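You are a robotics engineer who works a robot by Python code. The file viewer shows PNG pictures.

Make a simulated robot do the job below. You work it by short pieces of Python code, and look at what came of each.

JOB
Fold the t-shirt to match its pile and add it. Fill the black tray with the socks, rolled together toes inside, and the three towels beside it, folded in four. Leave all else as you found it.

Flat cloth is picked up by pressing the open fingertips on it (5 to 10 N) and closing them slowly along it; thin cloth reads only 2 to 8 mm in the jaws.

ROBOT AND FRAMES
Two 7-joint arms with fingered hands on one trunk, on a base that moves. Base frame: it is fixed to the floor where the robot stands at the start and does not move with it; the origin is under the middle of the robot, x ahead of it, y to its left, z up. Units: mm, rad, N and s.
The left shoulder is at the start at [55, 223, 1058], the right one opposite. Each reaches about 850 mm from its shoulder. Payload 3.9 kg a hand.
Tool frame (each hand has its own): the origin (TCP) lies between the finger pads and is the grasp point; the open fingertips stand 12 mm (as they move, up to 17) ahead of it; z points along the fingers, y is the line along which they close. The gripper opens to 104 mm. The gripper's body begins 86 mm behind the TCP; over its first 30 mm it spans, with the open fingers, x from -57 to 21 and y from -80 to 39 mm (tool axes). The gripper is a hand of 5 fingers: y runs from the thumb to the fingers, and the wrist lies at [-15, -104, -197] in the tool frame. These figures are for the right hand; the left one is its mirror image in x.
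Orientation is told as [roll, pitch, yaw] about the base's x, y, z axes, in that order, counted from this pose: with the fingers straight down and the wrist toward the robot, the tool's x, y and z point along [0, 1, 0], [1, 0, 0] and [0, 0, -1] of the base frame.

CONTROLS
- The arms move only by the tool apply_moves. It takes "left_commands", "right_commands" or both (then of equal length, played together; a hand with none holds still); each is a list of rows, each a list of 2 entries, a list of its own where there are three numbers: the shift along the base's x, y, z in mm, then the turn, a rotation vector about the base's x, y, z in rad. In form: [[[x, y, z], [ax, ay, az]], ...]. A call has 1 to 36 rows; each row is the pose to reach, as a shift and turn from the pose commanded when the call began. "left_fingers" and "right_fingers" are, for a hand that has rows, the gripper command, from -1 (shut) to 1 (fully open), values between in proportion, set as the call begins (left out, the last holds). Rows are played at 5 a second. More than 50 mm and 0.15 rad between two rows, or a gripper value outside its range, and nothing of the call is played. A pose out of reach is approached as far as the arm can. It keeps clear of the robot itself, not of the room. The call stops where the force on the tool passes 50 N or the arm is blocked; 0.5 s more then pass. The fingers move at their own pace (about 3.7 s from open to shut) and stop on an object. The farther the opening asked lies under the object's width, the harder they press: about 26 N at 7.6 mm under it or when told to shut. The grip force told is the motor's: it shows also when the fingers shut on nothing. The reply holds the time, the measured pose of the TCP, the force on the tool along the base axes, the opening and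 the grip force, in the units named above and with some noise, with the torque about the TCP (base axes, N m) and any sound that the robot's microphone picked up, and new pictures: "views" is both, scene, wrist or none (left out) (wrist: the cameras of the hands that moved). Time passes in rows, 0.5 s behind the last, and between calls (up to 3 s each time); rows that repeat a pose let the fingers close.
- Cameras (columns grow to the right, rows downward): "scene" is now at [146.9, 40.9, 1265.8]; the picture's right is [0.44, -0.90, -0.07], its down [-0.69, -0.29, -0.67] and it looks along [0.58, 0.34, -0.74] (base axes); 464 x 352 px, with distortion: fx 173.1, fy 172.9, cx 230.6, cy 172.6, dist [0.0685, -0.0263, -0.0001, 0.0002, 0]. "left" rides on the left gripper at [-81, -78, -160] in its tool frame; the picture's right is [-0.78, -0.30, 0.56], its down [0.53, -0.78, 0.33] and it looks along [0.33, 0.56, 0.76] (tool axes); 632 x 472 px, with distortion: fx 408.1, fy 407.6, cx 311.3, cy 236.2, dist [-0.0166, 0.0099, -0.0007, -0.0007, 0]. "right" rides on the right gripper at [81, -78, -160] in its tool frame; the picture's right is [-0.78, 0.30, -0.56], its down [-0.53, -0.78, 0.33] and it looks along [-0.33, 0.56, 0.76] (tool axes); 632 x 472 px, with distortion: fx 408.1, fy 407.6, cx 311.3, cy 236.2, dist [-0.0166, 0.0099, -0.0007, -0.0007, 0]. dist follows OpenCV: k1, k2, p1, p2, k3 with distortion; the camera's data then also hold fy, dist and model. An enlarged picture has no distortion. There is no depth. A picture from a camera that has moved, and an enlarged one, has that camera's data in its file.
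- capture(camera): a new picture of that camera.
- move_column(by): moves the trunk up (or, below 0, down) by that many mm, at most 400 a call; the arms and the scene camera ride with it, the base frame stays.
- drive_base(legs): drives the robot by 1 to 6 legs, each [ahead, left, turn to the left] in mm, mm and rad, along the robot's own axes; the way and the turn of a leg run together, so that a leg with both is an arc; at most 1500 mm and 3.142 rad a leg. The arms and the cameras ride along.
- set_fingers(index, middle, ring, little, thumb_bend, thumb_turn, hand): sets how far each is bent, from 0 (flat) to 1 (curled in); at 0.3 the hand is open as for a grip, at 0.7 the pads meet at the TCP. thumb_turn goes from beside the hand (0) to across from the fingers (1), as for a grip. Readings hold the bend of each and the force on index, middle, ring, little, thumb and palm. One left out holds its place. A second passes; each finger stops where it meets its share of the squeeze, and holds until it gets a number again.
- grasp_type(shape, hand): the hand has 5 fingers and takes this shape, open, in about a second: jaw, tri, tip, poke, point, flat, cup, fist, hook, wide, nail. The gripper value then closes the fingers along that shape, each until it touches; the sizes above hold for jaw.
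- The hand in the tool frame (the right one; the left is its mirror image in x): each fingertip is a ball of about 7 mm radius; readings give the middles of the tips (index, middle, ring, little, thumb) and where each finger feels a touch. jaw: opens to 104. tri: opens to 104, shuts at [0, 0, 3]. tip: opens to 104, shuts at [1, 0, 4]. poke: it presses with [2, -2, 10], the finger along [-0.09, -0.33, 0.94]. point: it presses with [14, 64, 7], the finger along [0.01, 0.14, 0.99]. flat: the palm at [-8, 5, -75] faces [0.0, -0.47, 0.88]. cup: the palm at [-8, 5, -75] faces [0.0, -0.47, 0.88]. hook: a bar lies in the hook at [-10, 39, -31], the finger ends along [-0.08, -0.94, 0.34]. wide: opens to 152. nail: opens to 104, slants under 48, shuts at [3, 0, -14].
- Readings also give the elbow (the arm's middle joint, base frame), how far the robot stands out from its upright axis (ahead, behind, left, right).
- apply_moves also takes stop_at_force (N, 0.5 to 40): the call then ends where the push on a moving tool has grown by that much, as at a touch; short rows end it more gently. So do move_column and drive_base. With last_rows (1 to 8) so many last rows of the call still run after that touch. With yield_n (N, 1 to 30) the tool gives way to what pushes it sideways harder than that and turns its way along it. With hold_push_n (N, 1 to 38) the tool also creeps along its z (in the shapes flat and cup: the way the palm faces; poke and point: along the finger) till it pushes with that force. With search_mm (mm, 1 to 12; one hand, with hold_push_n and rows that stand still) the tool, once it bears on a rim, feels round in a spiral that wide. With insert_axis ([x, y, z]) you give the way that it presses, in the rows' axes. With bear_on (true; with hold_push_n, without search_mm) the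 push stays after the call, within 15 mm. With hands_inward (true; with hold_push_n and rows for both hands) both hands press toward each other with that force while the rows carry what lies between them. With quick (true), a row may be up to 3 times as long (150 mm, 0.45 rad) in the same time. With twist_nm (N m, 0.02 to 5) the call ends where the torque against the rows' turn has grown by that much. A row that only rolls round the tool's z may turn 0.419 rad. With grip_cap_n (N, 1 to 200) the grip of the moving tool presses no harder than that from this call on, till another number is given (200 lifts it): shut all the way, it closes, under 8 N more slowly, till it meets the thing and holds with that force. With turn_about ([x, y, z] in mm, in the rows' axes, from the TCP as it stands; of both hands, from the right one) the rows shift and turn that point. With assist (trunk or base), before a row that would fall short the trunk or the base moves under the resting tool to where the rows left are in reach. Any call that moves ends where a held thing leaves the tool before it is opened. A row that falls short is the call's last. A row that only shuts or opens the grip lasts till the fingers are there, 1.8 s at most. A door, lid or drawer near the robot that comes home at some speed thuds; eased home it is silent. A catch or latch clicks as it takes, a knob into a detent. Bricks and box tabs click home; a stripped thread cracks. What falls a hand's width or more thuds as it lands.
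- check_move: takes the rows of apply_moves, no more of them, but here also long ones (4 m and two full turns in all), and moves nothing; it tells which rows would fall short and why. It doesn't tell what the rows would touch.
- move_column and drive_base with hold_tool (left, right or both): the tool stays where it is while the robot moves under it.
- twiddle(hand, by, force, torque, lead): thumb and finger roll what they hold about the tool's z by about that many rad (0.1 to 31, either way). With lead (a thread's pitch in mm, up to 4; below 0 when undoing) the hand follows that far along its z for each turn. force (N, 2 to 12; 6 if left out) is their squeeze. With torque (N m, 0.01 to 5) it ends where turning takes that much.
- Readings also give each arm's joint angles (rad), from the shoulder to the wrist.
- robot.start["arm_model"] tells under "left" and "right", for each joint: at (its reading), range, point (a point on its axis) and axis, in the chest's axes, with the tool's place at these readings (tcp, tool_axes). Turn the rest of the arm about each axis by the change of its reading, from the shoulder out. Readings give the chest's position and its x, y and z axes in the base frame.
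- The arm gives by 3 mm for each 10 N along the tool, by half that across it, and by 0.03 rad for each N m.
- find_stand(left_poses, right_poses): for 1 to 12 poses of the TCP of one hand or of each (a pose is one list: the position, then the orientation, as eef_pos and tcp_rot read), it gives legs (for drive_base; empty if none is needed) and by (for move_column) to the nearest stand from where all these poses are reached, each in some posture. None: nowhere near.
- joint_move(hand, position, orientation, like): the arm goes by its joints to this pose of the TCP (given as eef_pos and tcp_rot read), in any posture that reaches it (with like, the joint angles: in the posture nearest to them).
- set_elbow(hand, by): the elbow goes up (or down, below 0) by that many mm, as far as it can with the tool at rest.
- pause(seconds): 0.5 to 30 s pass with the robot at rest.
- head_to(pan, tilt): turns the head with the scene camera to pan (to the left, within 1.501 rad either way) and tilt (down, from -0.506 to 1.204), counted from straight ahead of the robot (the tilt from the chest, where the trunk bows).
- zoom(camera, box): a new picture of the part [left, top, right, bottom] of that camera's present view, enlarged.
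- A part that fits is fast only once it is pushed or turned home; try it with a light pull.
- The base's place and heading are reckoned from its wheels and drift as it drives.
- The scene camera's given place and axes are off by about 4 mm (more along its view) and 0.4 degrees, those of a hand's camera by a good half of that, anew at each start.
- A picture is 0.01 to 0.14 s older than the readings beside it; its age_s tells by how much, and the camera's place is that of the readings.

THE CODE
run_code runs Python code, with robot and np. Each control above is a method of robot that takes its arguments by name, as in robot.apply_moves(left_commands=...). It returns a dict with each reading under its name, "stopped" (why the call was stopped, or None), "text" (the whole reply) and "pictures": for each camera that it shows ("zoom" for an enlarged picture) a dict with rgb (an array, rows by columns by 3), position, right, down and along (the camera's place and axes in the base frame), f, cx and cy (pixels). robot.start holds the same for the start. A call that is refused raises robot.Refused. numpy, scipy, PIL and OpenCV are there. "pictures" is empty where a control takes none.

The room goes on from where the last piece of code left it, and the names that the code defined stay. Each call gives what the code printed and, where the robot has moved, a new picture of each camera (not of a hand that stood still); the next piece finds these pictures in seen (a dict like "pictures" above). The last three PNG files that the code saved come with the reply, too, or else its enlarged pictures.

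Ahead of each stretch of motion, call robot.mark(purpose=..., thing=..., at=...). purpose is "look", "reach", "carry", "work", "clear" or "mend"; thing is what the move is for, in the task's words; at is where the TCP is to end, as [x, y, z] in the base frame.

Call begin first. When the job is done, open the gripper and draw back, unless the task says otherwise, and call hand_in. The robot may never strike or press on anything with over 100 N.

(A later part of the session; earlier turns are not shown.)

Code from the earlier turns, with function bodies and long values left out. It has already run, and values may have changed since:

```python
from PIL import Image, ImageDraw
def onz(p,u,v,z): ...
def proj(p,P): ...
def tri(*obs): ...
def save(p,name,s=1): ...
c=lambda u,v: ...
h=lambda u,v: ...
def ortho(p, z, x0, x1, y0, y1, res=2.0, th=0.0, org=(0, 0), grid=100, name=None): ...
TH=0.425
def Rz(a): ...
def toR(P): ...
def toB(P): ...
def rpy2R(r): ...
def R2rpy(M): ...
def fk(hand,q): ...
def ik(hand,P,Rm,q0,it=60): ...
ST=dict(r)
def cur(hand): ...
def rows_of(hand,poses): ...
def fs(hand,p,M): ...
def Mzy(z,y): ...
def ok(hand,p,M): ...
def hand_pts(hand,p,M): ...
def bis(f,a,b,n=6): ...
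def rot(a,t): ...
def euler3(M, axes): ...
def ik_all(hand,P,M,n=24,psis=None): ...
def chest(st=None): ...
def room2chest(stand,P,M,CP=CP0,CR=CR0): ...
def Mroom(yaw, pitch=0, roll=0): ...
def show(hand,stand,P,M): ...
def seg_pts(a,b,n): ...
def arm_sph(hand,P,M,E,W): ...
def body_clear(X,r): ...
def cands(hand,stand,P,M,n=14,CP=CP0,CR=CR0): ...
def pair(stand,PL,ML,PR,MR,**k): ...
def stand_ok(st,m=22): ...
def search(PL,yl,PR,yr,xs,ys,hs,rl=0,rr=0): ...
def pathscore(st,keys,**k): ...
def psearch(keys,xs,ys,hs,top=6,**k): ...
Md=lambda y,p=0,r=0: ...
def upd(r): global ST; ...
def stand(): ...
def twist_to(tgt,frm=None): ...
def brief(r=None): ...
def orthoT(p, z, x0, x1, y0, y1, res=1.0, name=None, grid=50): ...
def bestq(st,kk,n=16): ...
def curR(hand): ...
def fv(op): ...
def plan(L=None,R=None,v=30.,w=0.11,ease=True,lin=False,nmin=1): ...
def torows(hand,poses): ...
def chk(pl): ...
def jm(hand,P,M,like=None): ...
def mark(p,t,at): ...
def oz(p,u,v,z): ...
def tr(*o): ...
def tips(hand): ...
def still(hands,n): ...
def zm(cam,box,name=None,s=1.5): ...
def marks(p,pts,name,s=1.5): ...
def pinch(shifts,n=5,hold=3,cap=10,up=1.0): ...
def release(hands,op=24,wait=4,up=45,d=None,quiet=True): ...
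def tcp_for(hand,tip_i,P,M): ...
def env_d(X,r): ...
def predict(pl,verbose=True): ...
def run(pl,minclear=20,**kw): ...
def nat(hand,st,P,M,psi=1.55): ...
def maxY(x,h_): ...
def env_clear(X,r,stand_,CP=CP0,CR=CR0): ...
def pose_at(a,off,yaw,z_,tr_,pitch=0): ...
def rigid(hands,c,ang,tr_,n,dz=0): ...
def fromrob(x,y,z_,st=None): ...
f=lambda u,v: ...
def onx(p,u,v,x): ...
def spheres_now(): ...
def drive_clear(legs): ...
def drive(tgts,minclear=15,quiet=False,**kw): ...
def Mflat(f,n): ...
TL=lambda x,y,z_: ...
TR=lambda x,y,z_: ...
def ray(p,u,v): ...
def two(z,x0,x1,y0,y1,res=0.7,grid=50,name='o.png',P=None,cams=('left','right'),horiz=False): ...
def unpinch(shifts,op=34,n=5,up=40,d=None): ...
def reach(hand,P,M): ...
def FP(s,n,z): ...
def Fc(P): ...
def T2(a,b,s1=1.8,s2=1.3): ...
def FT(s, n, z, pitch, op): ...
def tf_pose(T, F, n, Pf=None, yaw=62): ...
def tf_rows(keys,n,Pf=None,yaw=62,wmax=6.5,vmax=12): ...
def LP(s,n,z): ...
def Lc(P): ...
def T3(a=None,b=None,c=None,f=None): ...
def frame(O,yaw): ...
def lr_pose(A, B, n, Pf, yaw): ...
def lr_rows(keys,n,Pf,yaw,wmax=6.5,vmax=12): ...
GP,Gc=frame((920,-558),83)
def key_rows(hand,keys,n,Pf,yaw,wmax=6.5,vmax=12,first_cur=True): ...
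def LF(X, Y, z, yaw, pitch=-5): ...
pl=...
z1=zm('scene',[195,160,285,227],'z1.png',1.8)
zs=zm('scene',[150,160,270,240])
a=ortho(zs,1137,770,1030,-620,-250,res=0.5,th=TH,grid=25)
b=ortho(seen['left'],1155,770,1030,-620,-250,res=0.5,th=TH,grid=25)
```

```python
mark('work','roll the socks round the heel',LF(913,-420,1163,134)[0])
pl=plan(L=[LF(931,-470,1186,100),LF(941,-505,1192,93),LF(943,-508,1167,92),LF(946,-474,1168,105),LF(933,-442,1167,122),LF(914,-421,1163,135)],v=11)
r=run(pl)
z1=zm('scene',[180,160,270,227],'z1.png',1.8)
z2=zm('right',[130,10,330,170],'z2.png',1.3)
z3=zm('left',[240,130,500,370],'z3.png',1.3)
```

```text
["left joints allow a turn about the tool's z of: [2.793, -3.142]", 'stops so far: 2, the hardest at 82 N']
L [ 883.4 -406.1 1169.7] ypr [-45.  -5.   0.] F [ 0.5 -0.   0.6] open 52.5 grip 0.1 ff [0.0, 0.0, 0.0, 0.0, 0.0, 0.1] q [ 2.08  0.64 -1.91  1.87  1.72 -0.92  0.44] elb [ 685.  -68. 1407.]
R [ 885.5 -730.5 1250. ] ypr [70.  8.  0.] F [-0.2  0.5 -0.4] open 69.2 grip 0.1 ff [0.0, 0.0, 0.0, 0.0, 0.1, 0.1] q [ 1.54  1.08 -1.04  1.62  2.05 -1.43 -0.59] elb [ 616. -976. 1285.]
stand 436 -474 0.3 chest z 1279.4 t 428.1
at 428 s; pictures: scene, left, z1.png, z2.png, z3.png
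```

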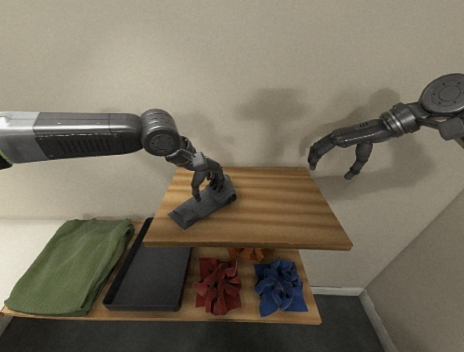

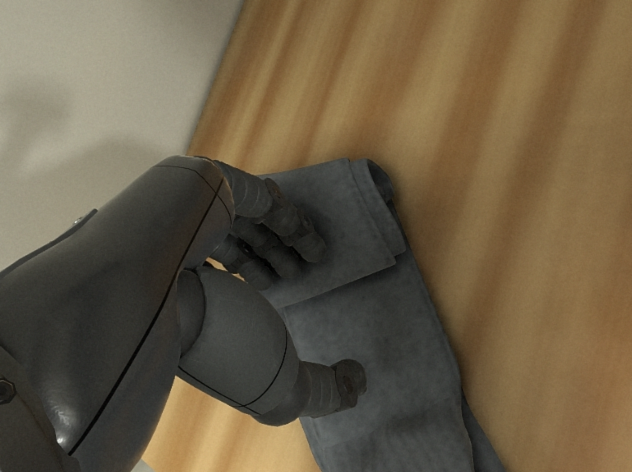

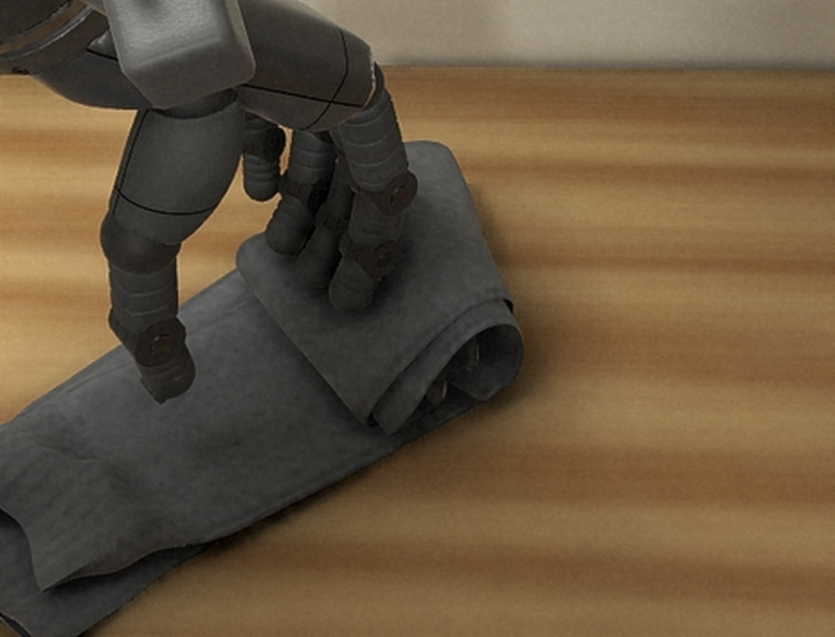

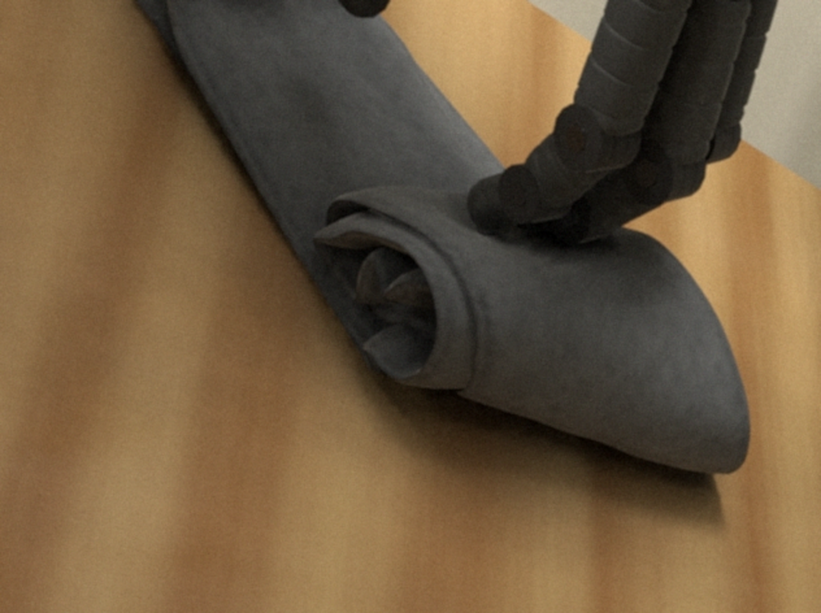

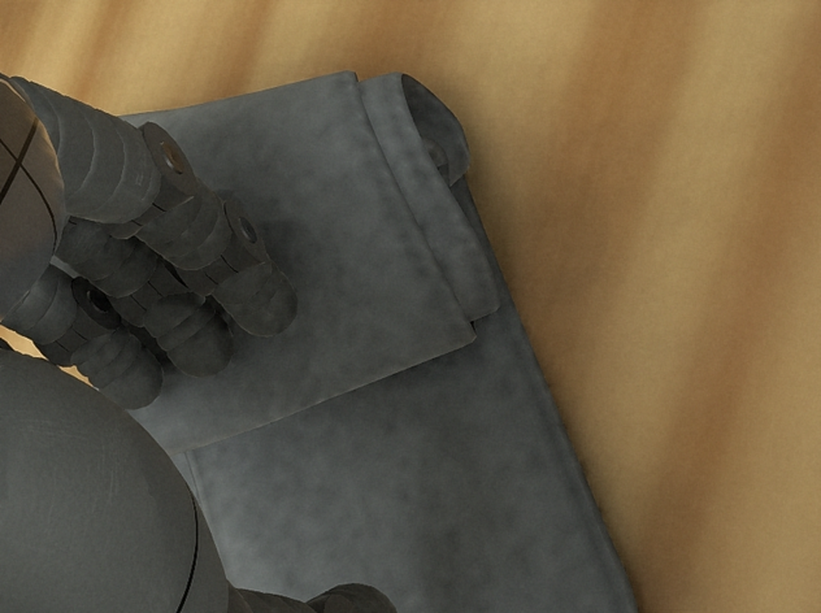

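```python
GP,Gc=frame((820,-335),132)
print('front near',T3((368,424),(330,212),(474,335),Gc))
print('rear near',T3((512,310),(470,380),(352,72),Gc))
print('far rear',T3((450,155),(740,462),None,Gc))
for z in (1145,1155,1165): print('far front',Gc(oz(z1,240/1.8,250/1.8,z)))
zs=zm('scene',[150,160,270,240])
a=ortho(zs,1137,760,1030,-560,-250,res=0.5,th=TH,grid=25)
b=ortho(seen['left'],1150,760,1030,-560,-250,res=0.5,th=TH,grid=25)
Image.fromarray(np.vstack([a,b])).save('o.png')
print([Gc(t) for t in tips('left')])
```

```text
front near (array([ 867.6, -440.1, 1140.4]), array([-110. ,  -35. , 1140.4]), [1.1, 0.9, 0.2])
rear near (array([ 906.3, -487.4, 1151.4]), array([-171. ,  -37.8, 1151.4]), [3.3, 3.9, 2.0])
far rear (array([ 995.8, -463.8, 1146.9]), array([-213.4,   44.5, 1146.9]), [2.9, 2.9])
far front [-126.6   57.2 1145. ]
far front [-120.3   46.9 1155. ]
far front [-113.9   36.4 1165. ]
[array([-127.2,   -4.7, 1162.8]), array([-127.3,   12.5, 1162.9]), array([-126.4,   28.3, 1166.5]), array([-128.7,   43. , 1178.7]), array([ -61.4,   -2.9, 1169.8])]
at 428 s; pictures: o.png
```

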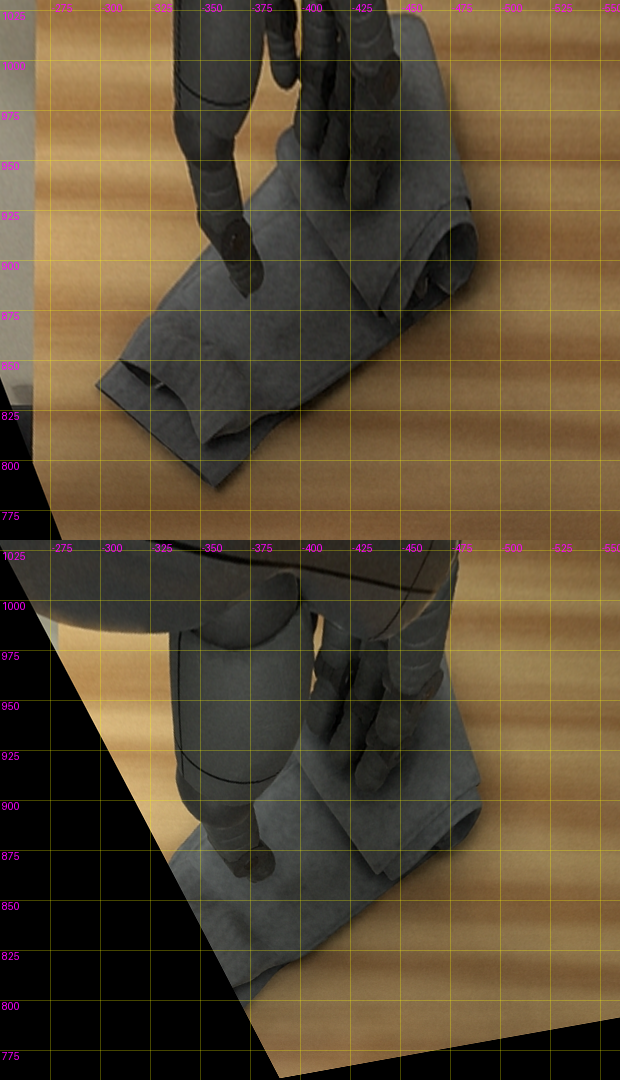

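```python
def LG(s,n,z,yaw,pitch=-5):
    p=GP(s,n,z); return LF(p[0],p[1],z,yaw,pitch)
mark('work','roll the socks',LG(-88,14,1163,142)[0])
pl=plan(L=[LG(-132,13,1188,133),LG(-176,18,1196,120),LG(-182,18,1168,118),LG(-150,19,1169,127),LG(-116,17,1168,136),LG(-88,14,1164,142)],v=11)
r=run(pl)
z1=zm('scene',[165,165,255,232],'z1.png',1.8)
z2=zm('right',[110,0,310,160],'z2.png',1.3)
z3=zm('left',[240,130,500,370],'z3.png',1.3)
```

```text
["left joints allow a turn about the tool's z of: [3.142, -2.967]", 'stops so far: 2, the hardest at 82 N']
L [ 856.2 -379.2 1170.6] ypr [-38.  -5.   0.] F [ 0.2 -0.2  0. ] open 52.5 grip 0.1 ff [0.0, 0.1, 0.1, 0.0, 0.0, 0.0] q [ 2.16  0.73 -1.96  2.01  1.65 -0.93  0.62] elb [ 660.  -44. 1417.]
R [ 885.4 -730.2 1250.1] ypr [70.  8.  0.] F [-0.4  0.4 -0.8] open 69.2 grip 0.0 ff [0.0, 0.1, 0.0, 0.0, 0.0, 0.1] q [ 1.54  1.08 -1.04  1.61  2.05 -1.43 -0.59] elb [ 616. -976. 1285.]
stand 436 -474 0.3 chest z 1279.4 t 432.4
at 432 s; pictures: scene, left, z1.png, z2.png, z3.png
```

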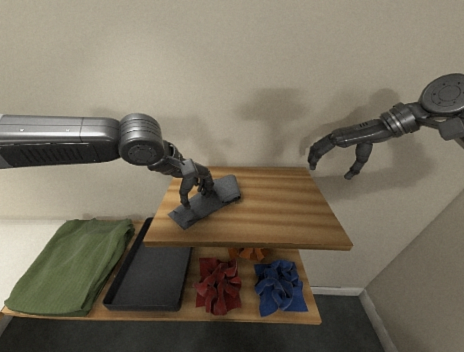

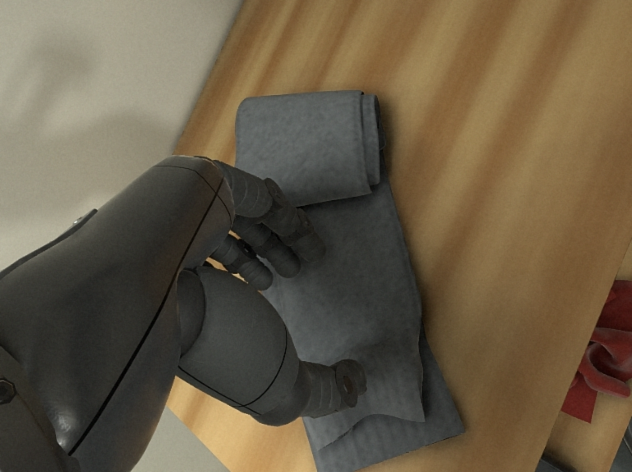

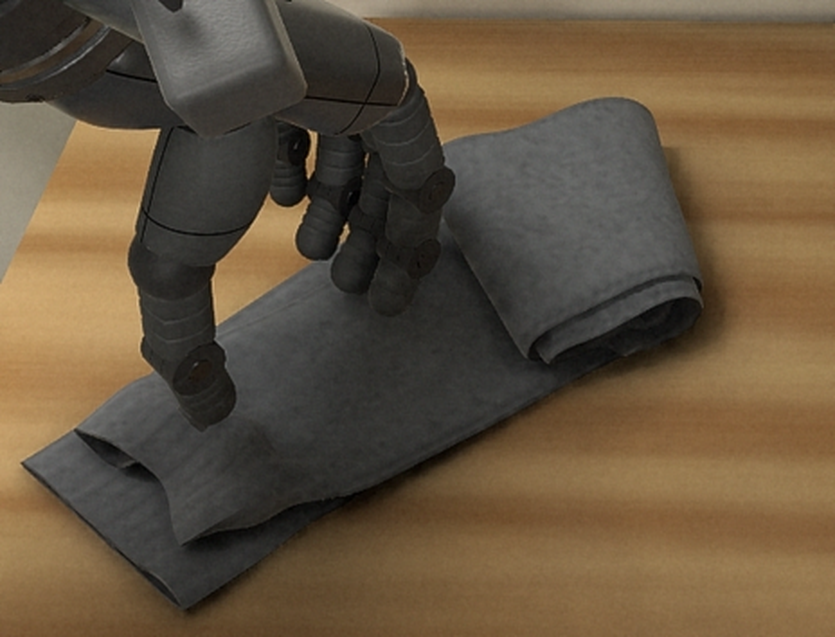

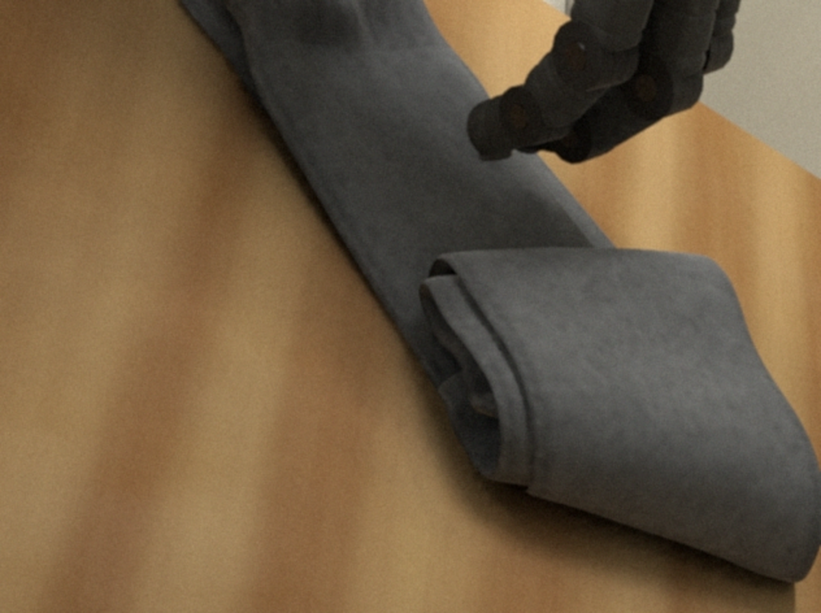

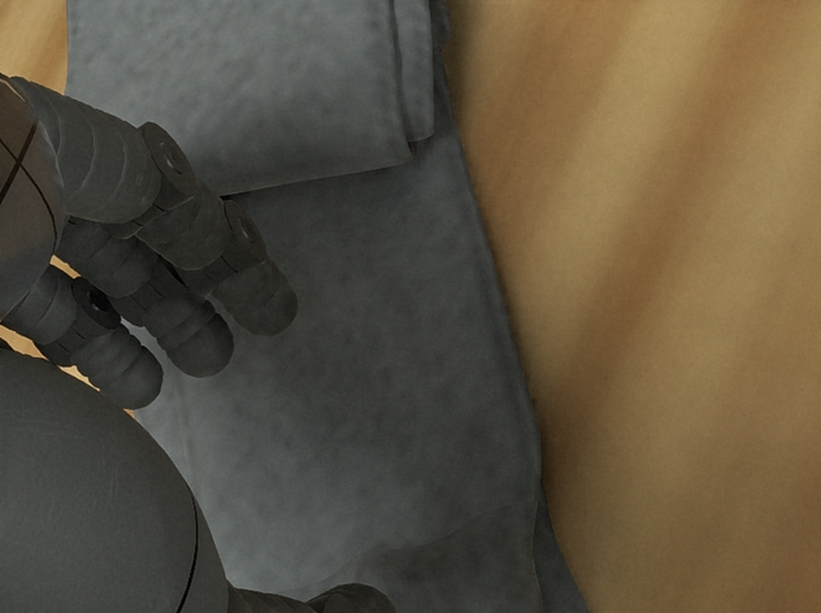

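```python
pL=seen['left']
def T4(a=None,b=None,c=None):
    o=[]
    if a: o.append((z1,a[0]/1.8,a[1]/1.8))
    if b: o.append((z2,b[0]/1.3,b[1]/1.3))
    if c: o.append((pL,c[0],c[1]))
    X,e=tr(*o); return X,Gc(X),e
print('front near',T4((528,356),(435,262),(370,192)))
print('rear near',T4((700,292),(528,488),(363,93)))
print('top near',T4((620,295),(500,335),(366,140)))
print('far rear',T4((655,115),(805,575),(240,102)))
print('far front',T4((447,150),(715,258),None))
z3=zm('left',[220,70,420,220],'z3.png',1.3)
b=ortho(seen['left'],1150,760,1030,-560,-250,res=0.5,th=TH,grid=25,name='o.png')
```

```text
front near (array([ 873.1, -445.8, 1144.7]), array([-117.9,  -34.7, 1144.7]), [0.8, 0.3, 0.6])
rear near (array([ 905.8, -503. , 1140.8]), array([-182.3,  -48.7, 1140.8]), [2.3, 2.8, 1.7])
top near (array([ 887.2, -473.2, 1153.8]), array([-147.7,  -42.5, 1153.8]), [3.7, 0.5, 4.1])
far rear (array([ 999.4, -486.1, 1142.8]), array([-232.3,   32.2, 1142.8]), [2.4, 8.4, 7.3])
far front (array([ 945.9, -416.3, 1168.4]), array([-144.7,   39.2, 1168.4]), [1.1, 1.1])
at 432 s; pictures: z3.png, o.png
```

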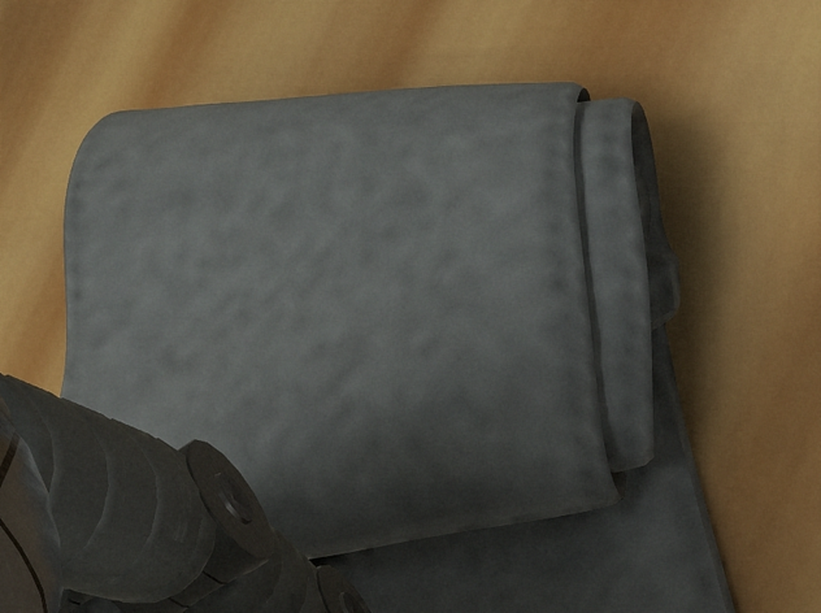

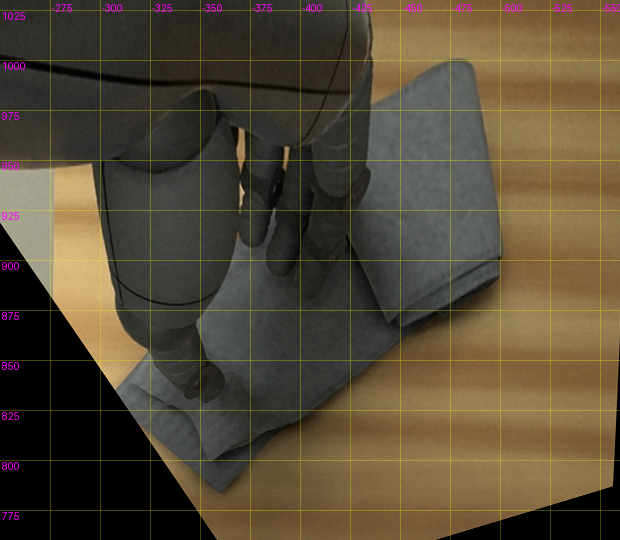

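```python
GP,Gc=frame((820,-335),132)
# local frame on the roll
HP,Hc=frame(GP(-175,3,0)[:2],118)
for q in ((873,-446,0),(906,-503,0),(999,-486,0),(946,-416,0)): print(Hc(q))
P1,M1,op1,pt1=lr_pose((-52,1140.5),(56,1149),0,HP,118);print(P1,op1,pt1)
mark('reach','roll of socks',P1)
p,M=curR('left')
r=run(plan(L=[(p+[8,-10,26],M),(P1+[0,0,50],M1),(P1+[0,0,22],M1),(P1,M1)],v=13),lf=op1)
print([Hc(t) for t in tips('left')])
z1=zm('scene',[175,160,265,227],'z1.png',1.8)
z2=zm('right',[140,20,340,180],'z2.png',1.3)
```

```text
[ 46.2 -50.6   0. ]
[-19.6 -48.2   0. ]
[-48.3  41.9   0. ]
[38.4 28.   0. ]
[ 938.53 -461.54 1148.54] 93.73397435707786 -4.500113708420656
["left joints allow a turn about the tool's z of: [1.396, -2.793]", 'stops so far: 2, the hardest at 82 N']
L [ 938.3 -461.7 1148. ] ypr [-62.  -5.   0.] F [0.6 0.1 0.2] open 94.7 grip 0.1 ff [0.1, 0.1, 0.1, 0.1, 0.1, 0.0] q [ 1.89  0.43 -1.8   1.51  1.9  -0.94 -0.07] elb [ 734. -128. 1371.]
R [ 885.4 -730.4 1250.1] ypr [70.  8.  0.] F [-0.6  0.5 -0.6] open 69.2 grip 0.0 ff [0.0, 0.0, 0.0, 0.0, 0.0, 0.1] q [ 1.54  1.08 -1.04  1.62  2.05 -1.44 -0.59] elb [ 616. -976. 1285.]
stand 436 -474 0.3 chest z 1278.5 t 436.1
[array([ -51.8,   -6.2, 1138.9]), array([ -50.2,   12.1, 1140.1]), array([ -52. ,   27.7, 1143.6]), array([ -53.4,   43.2, 1160.1]), array([  56.3,   -0.7, 1150.3])]
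at 436 s; pictures: scene, left, z1.png, z2.png
```

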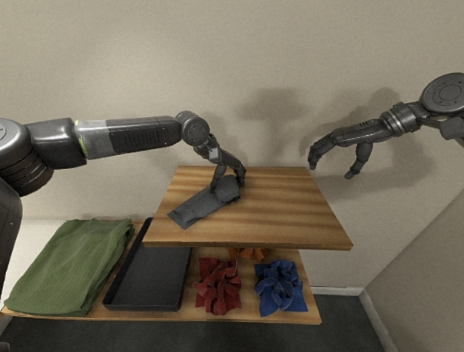

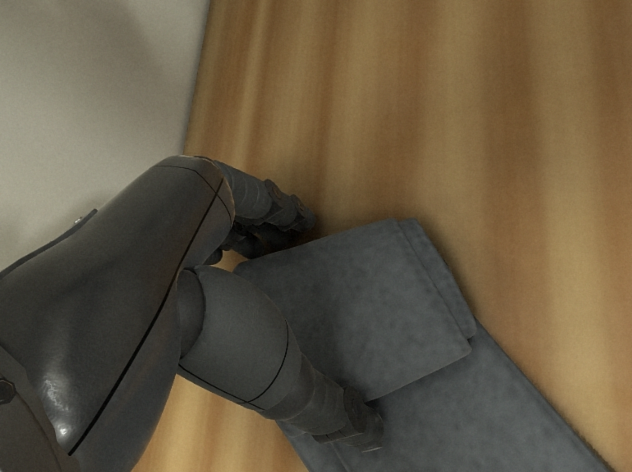

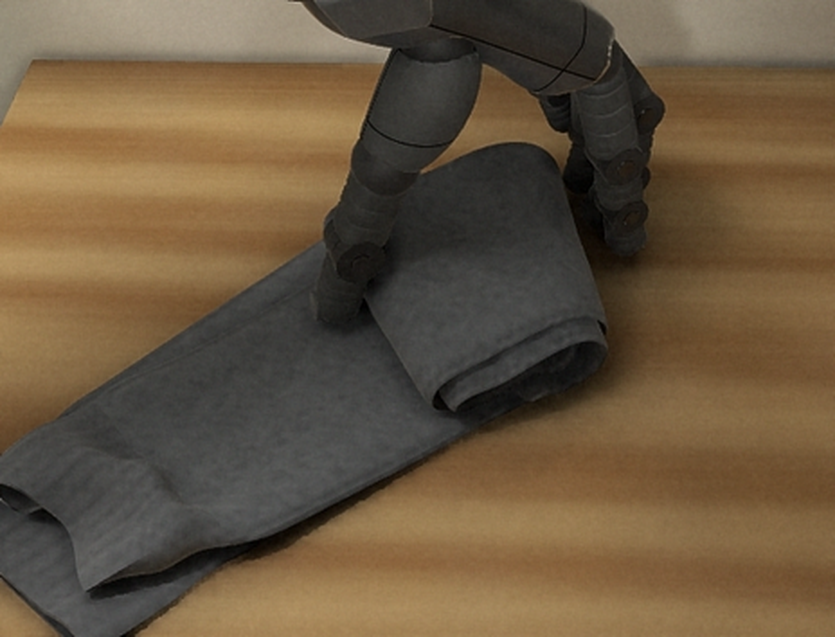

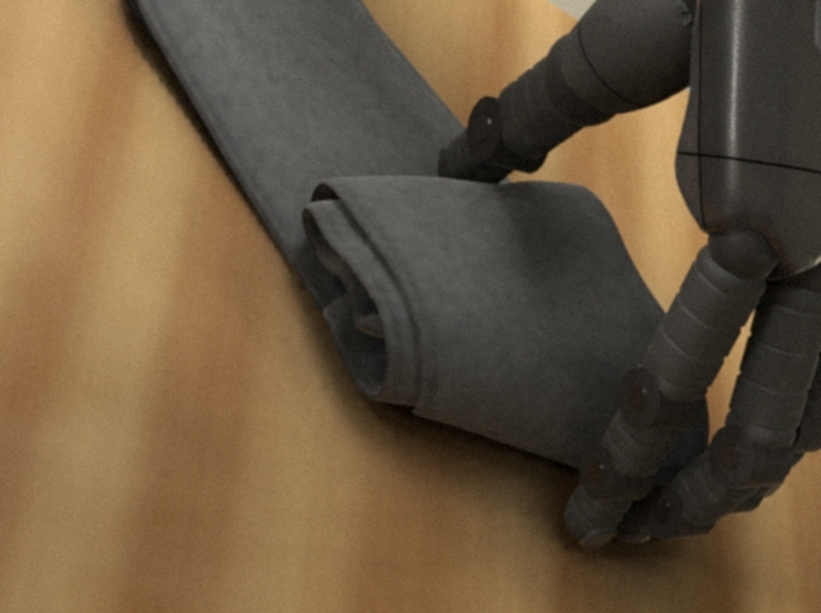

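```python
mark('work','roll the socks tighter',HP(-14,-5,1148))
rows,op=key_rows('left',[((-52,1140.5),(56,1149)),((-46,1141),(42,1147)),((-38,1141.5),(22,1147)),((-32,1142),(3,1147))],[0,-4,-5,-5],HP,118)
print(len(rows),op)
r=run({'left':rows},lf=op+1,hold=1,grip_cap_n=8)
print([Hc(t) for t in tips('left')])
z1=zm('scene',[175,155,265,222],'z1.png',1.8)
z2=zm('right',[140,20,340,180],'z2.png',1.3)
z3=zm('left',[240,160,500,400],'z3.png',1.3)
```

```text
14 20.755339059327376
["left joints allow a turn about the tool's z of: [1.222, -2.443]", 'stops so far: 2, the hardest at 82 N']
L [ 942.1 -478.5 1148.8] ypr [-62.  -8.   0.] F [0.1 0.2 0.2] open 14.1 grip 0.8 ff [0.0, 0.0, 0.0, 0.0, 0.0, 0.0] q [ 1.89  0.35 -1.8   1.42  1.92 -1.   -0.08] elb [ 743. -155. 1373.]
R [ 885.4 -730.4 1250.1] ypr [70.  8.  0.] F [-0.1  0.4 -0.7] open 69.2 grip 0.0 ff [0.0, 0.0, 0.1, 0.0, 0.0, 0.0] q [ 1.54  1.08 -1.04  1.62  2.05 -1.44 -0.59] elb [ 616. -976. 1285.]
stand 436 -474 0.3 chest z 1278.5 t 439.5
[array([ -28.9,  -11.4, 1143. ]), array([ -28.6,    6.1, 1142.5]), array([ -23.4,   23.1, 1146.8]), array([ -26.3,   38.2, 1159.5]), array([   2.4,   -6.2, 1148.6])]
at 440 s; pictures: scene, left, z1.png, z2.png, z3.png
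```

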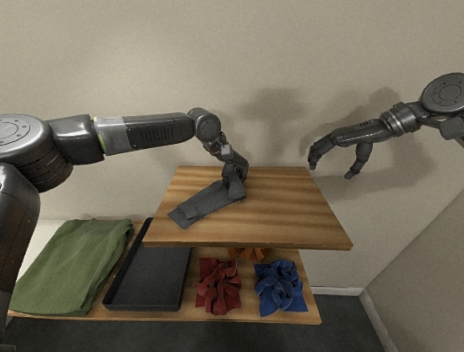

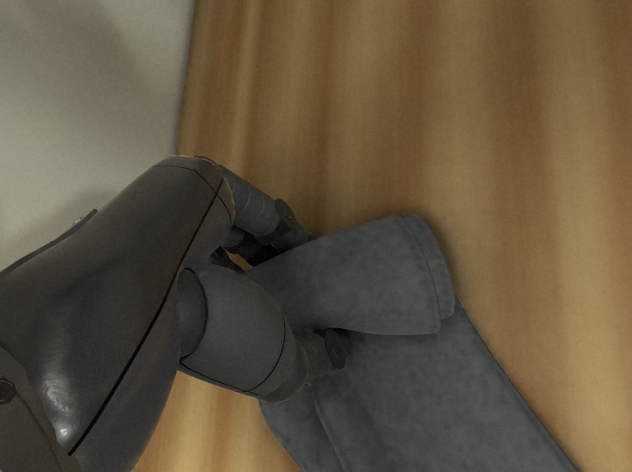

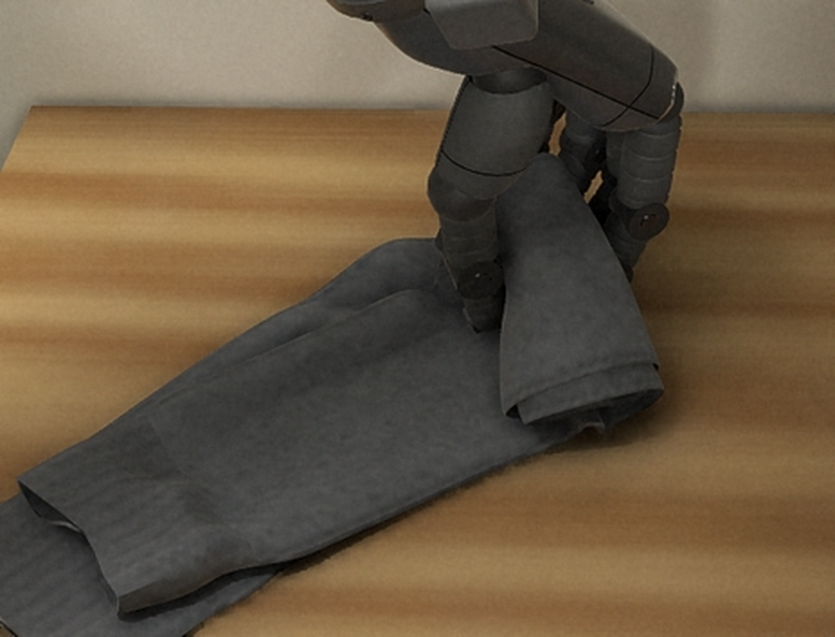

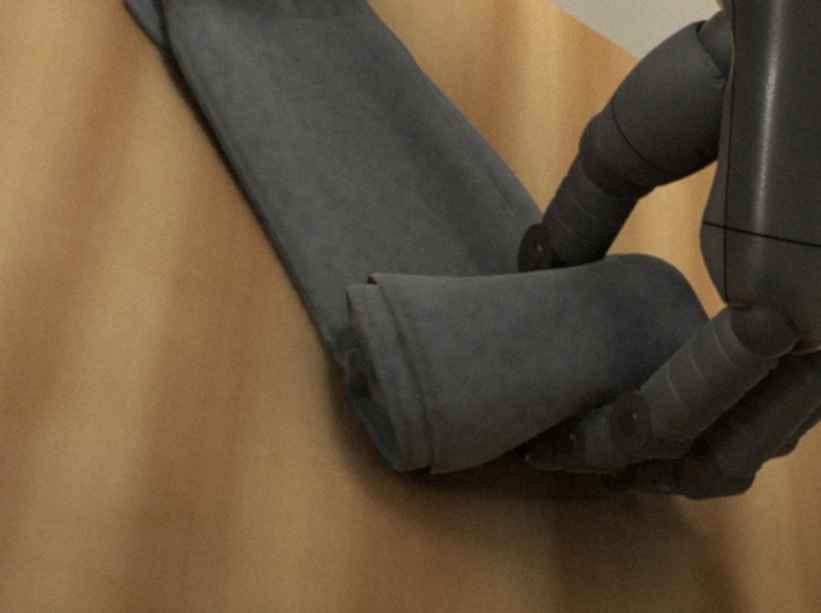

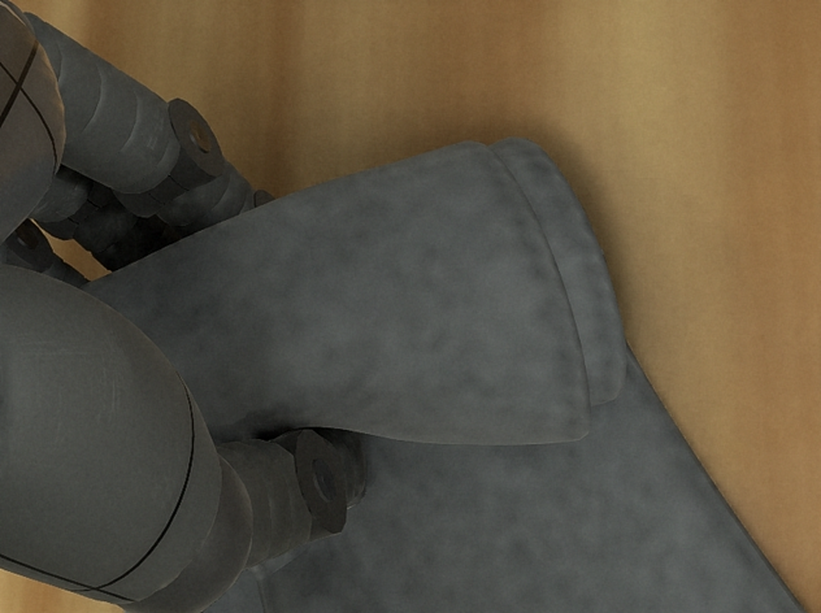

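```python
rows,op=key_rows('left',[((-29,1143),(3,1149)),((-27,1160),(4,1149.5)),((-14,1171),(22,1152)),((8,1170),(58,1157)),((34,1164),(92,1165)),((52,1160),(111,1167))],[-5,-6,-7,-11,-17,-22],HP,[118,118,120,124,129,132],vmax=10)
print(len(rows),op)
mark('work','roll the socks',rows[-1][0])
print(predict({'left':rows}))
r=run({'left':rows[:5]},quiet=True)
r=run({'left':rows[5:]},lf=op)
print([Hc(t) for t in tips('left')])
z1=zm('scene',[170,160,260,227],'z1.png',1.8)
z2=zm('right',[130,10,330,170],'z2.png',1.3)
z3=zm('left',[240,130,500,370],'z3.png',1.3)
```

```text
14 44.81380311005179
pred left {} elbow end [ 689.  -70. 1399.] q [ 2.05  0.65 -1.87  1.84  1.76 -0.96  0.34]
{'left': {}}
["left joints allow a turn about the tool's z of: [2.443, -3.142]", 'stops so far: 2, the hardest at 82 N']
L [ 882.  -402.3 1167.8] ypr [-48.  -6.   0.] F [ 0.5 -0.   0. ] open 42.9 grip 0.1 ff [0.0, 0.0, 0.0, 0.0, 0.1, 0.2] q [ 2.05  0.64 -1.88  1.84  1.76 -0.96  0.35] elb [ 687.  -67. 1401.]
R [ 885.3 -730.4 1250.1] ypr [70.  8.  0.] F [ 0.2  0.5 -0.5] open 69.2 grip 0.0 ff [0.0, 0.0, 0.0, 0.1, 0.0, 0.0] q [ 1.54  1.08 -1.04  1.62  2.05 -1.44 -0.59] elb [ 616. -976. 1285.]
stand 436 -474 0.3 chest z 1278.9 t 443.4
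[array([  51.7,  -20.2, 1160.9]), array([  55.1,   -4. , 1160.9]), array([  58.1,   12.3, 1164.9]), array([  59.6,   28.2, 1176.5]), array([ 110.2,  -28.9, 1168.3])]
at 444 s; pictures: scene, left, z1.png, z2.png, z3.png
```

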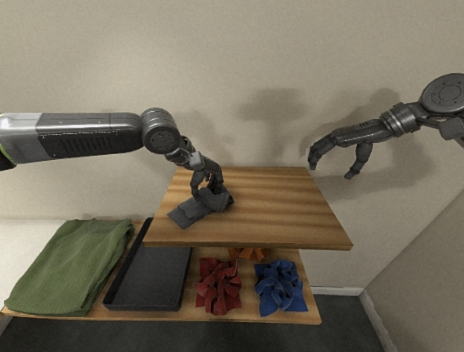

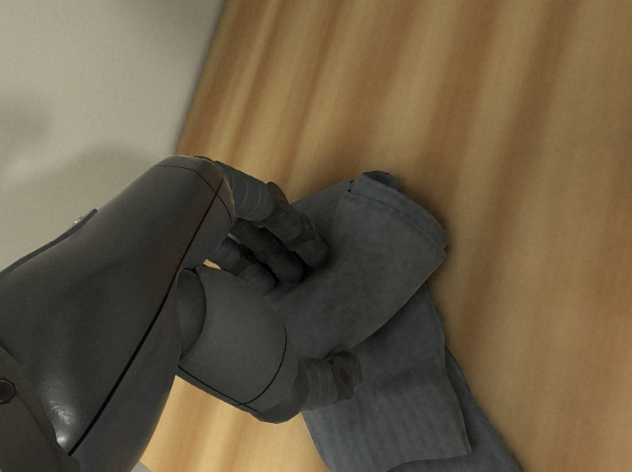

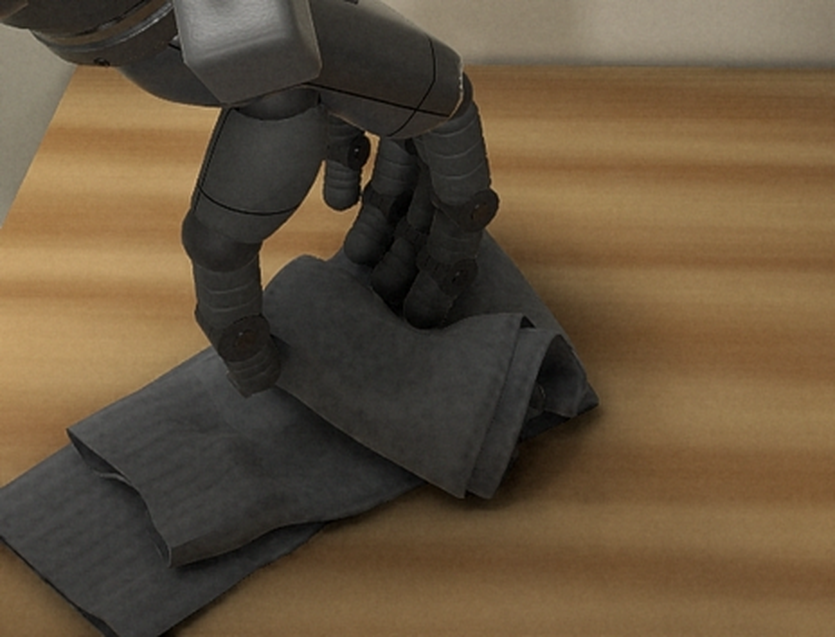

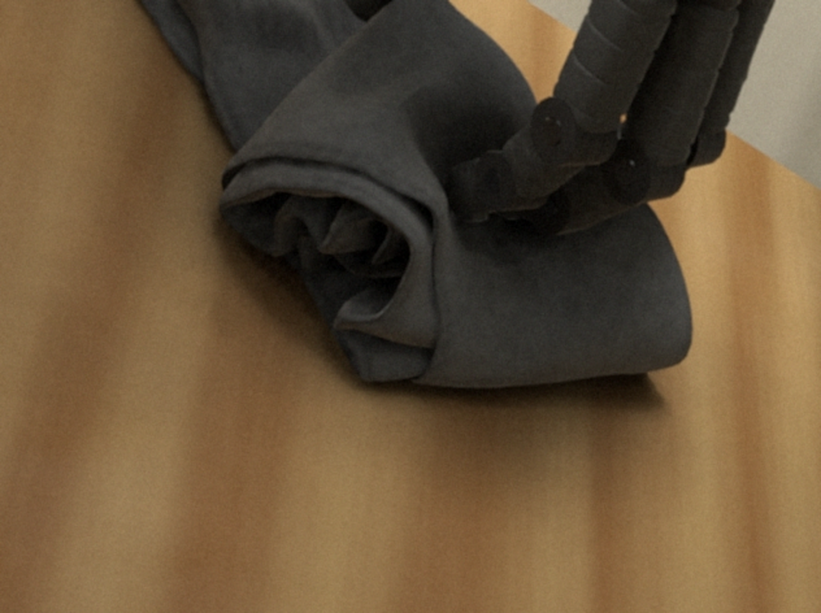

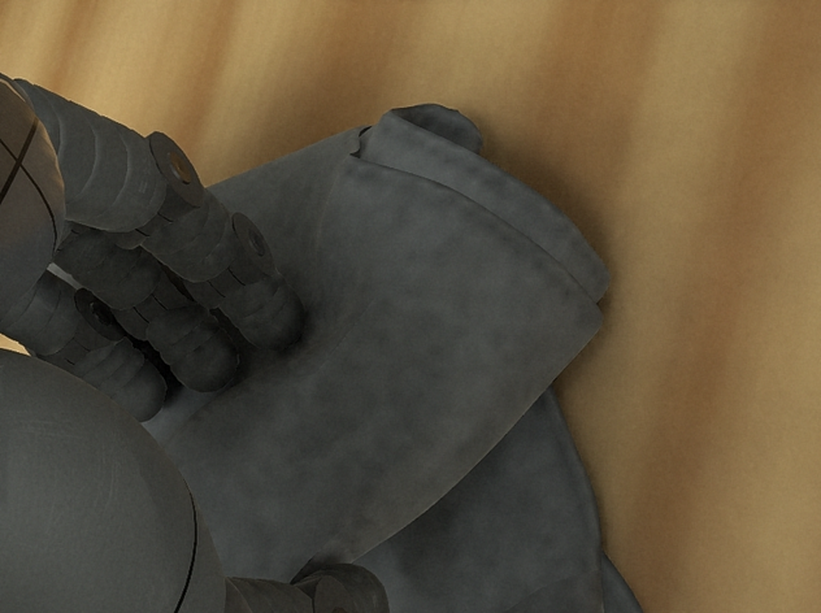

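```python
pL=seen['left']
print('front near',T3((465,496),(224,185),(598,325),Gc))
print('top near',T3((522,316),(436,215),(350,155),Gc))
print('rear near',T3((597,405),(415,383),None,Gc))
print('far rear',Gc(oz(z2,690/1.3,335/1.3,1143)),Gc(oz(z2,650/1.3,374/1.3,1133)))
for z in (1150,1160,1170): print('far front',Gc(oz(z1,272/1.8,282/1.8,z)),Gc(oz(z1,305/1.8,256/1.8,z)))
zs=zm('scene',[150,160,270,240])
a=ortho(zs,1137,760,1030,-560,-250,res=0.5,th=TH,grid=25)
b=ortho(seen['left'],1150,760,1030,-560,-250,res=0.5,th=TH,grid=25)
Image.fromarray(np.vstack([a,b])).save('o.png')
print([Gc(t) for t in tips('left')])
z4=zm('right',[160,0,300,110],'z4.png',1.3)
```

```text
front near (array([ 841.9, -442.4, 1135.2]), array([ -94.5,  -55.6, 1135.2]), [1.8, 1.2, 1.0])
top near (array([ 884.4, -460.1, 1169. ]), array([-136.1,  -35.8, 1169. ]), [2.1, 1.6, 0.7])
rear near (array([ 893. , -481.2, 1130.2]), array([-157.5,  -43.6, 1130.2]), [4.4, 4.4])
far rear [-168.6   64.  1143. ] [-172.5   49.1 1133. ]
far front [ -98.6   51.3 1150. ] [-114.5   55.1 1150. ]
far front [ -93.    40.8 1160. ] [-108.5   44.6 1160. ]
far front [ -87.4   30.4 1170. ] [-102.4   34.1 1170. ]
[array([-120. ,   -4.1, 1160.9]), array([-120.6,   12.4, 1160.9]), array([-121.6,   29. , 1164.9]), array([-124. ,   44.8, 1176.5]), array([ -61.1,    1.6, 1168.3])]
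at 444 s; pictures: o.png, z4.png
```

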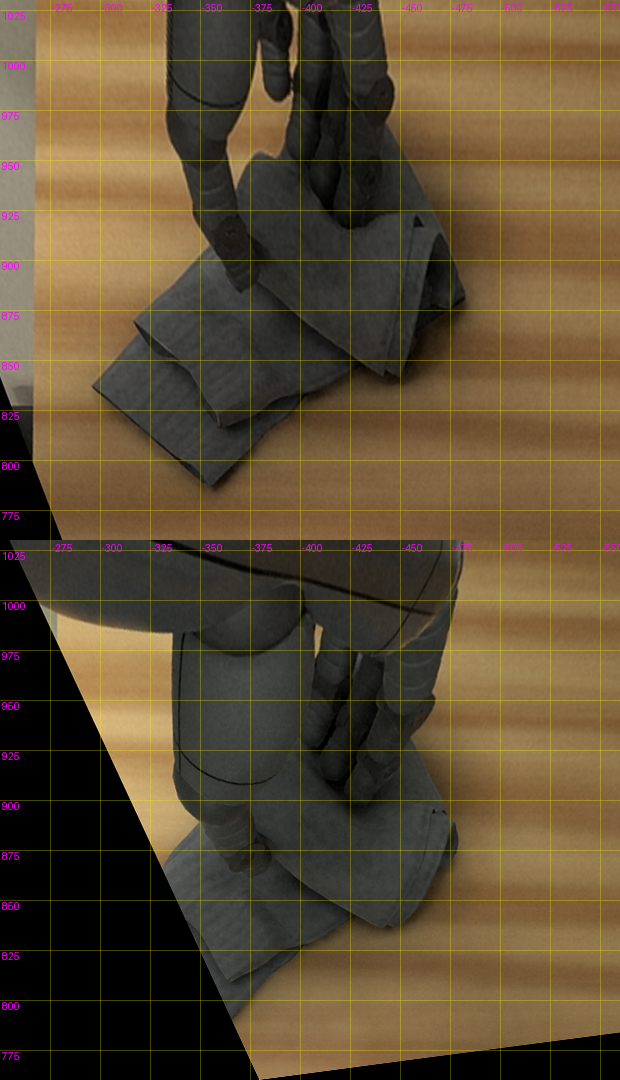

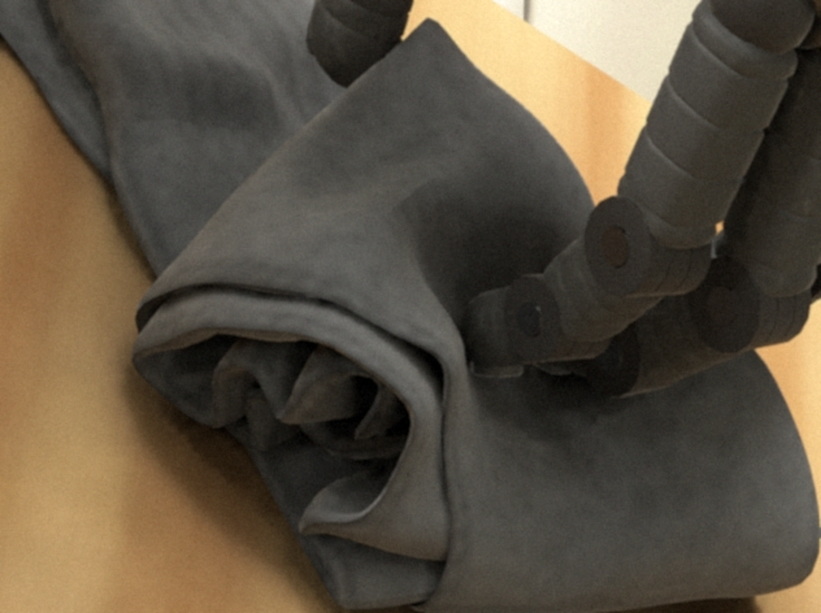

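```python
mark('work','roll the socks',LG(-38,16,1158,120)[0])
pl=plan(L=[LG(-95,14,1163,127),LG(-65,15,1162,123),LG(-38,16,1157,120)],v=10)
r=run(pl)
z1=zm('scene',[150,165,240,232],'z1.png',1.8)
z2=zm('right',[110,0,290,140],'z2.png',1.3)
z3=zm('left',[240,130,500,370],'z3.png',1.3)
```

```text
["left joints allow a turn about the tool's z of: [2.967, -3.316]", 'stops so far: 2, the hardest at 82 N']
L [ 832.7 -332.9 1162.5] ypr [-60.  -5.   0.] F [ 0.8 -0.5  0.7] open 45.1 grip 0.1 ff [0.0, 0.0, 0.0, 0.1, 0.0, 0.0] q [ 2.03  0.93 -1.84  2.03  1.86 -0.99  0.  ] elb [ 633.    3. 1369.]
R [ 885.3 -729.9 1250.2] ypr [70.  8.  0.] F [ 0.3 -0.  -0.3] open 69.2 grip 0.0 ff [0.1, 0.0, 0.1, 0.0, 0.0, 0.1] q [ 1.54  1.08 -1.04  1.61  2.05 -1.43 -0.59] elb [ 616. -976. 1285.]
stand 436 -474 0.3 chest z 1279.4 t 446.6
at 447 s; pictures: scene, left, z1.png, z2.png, z3.png
```

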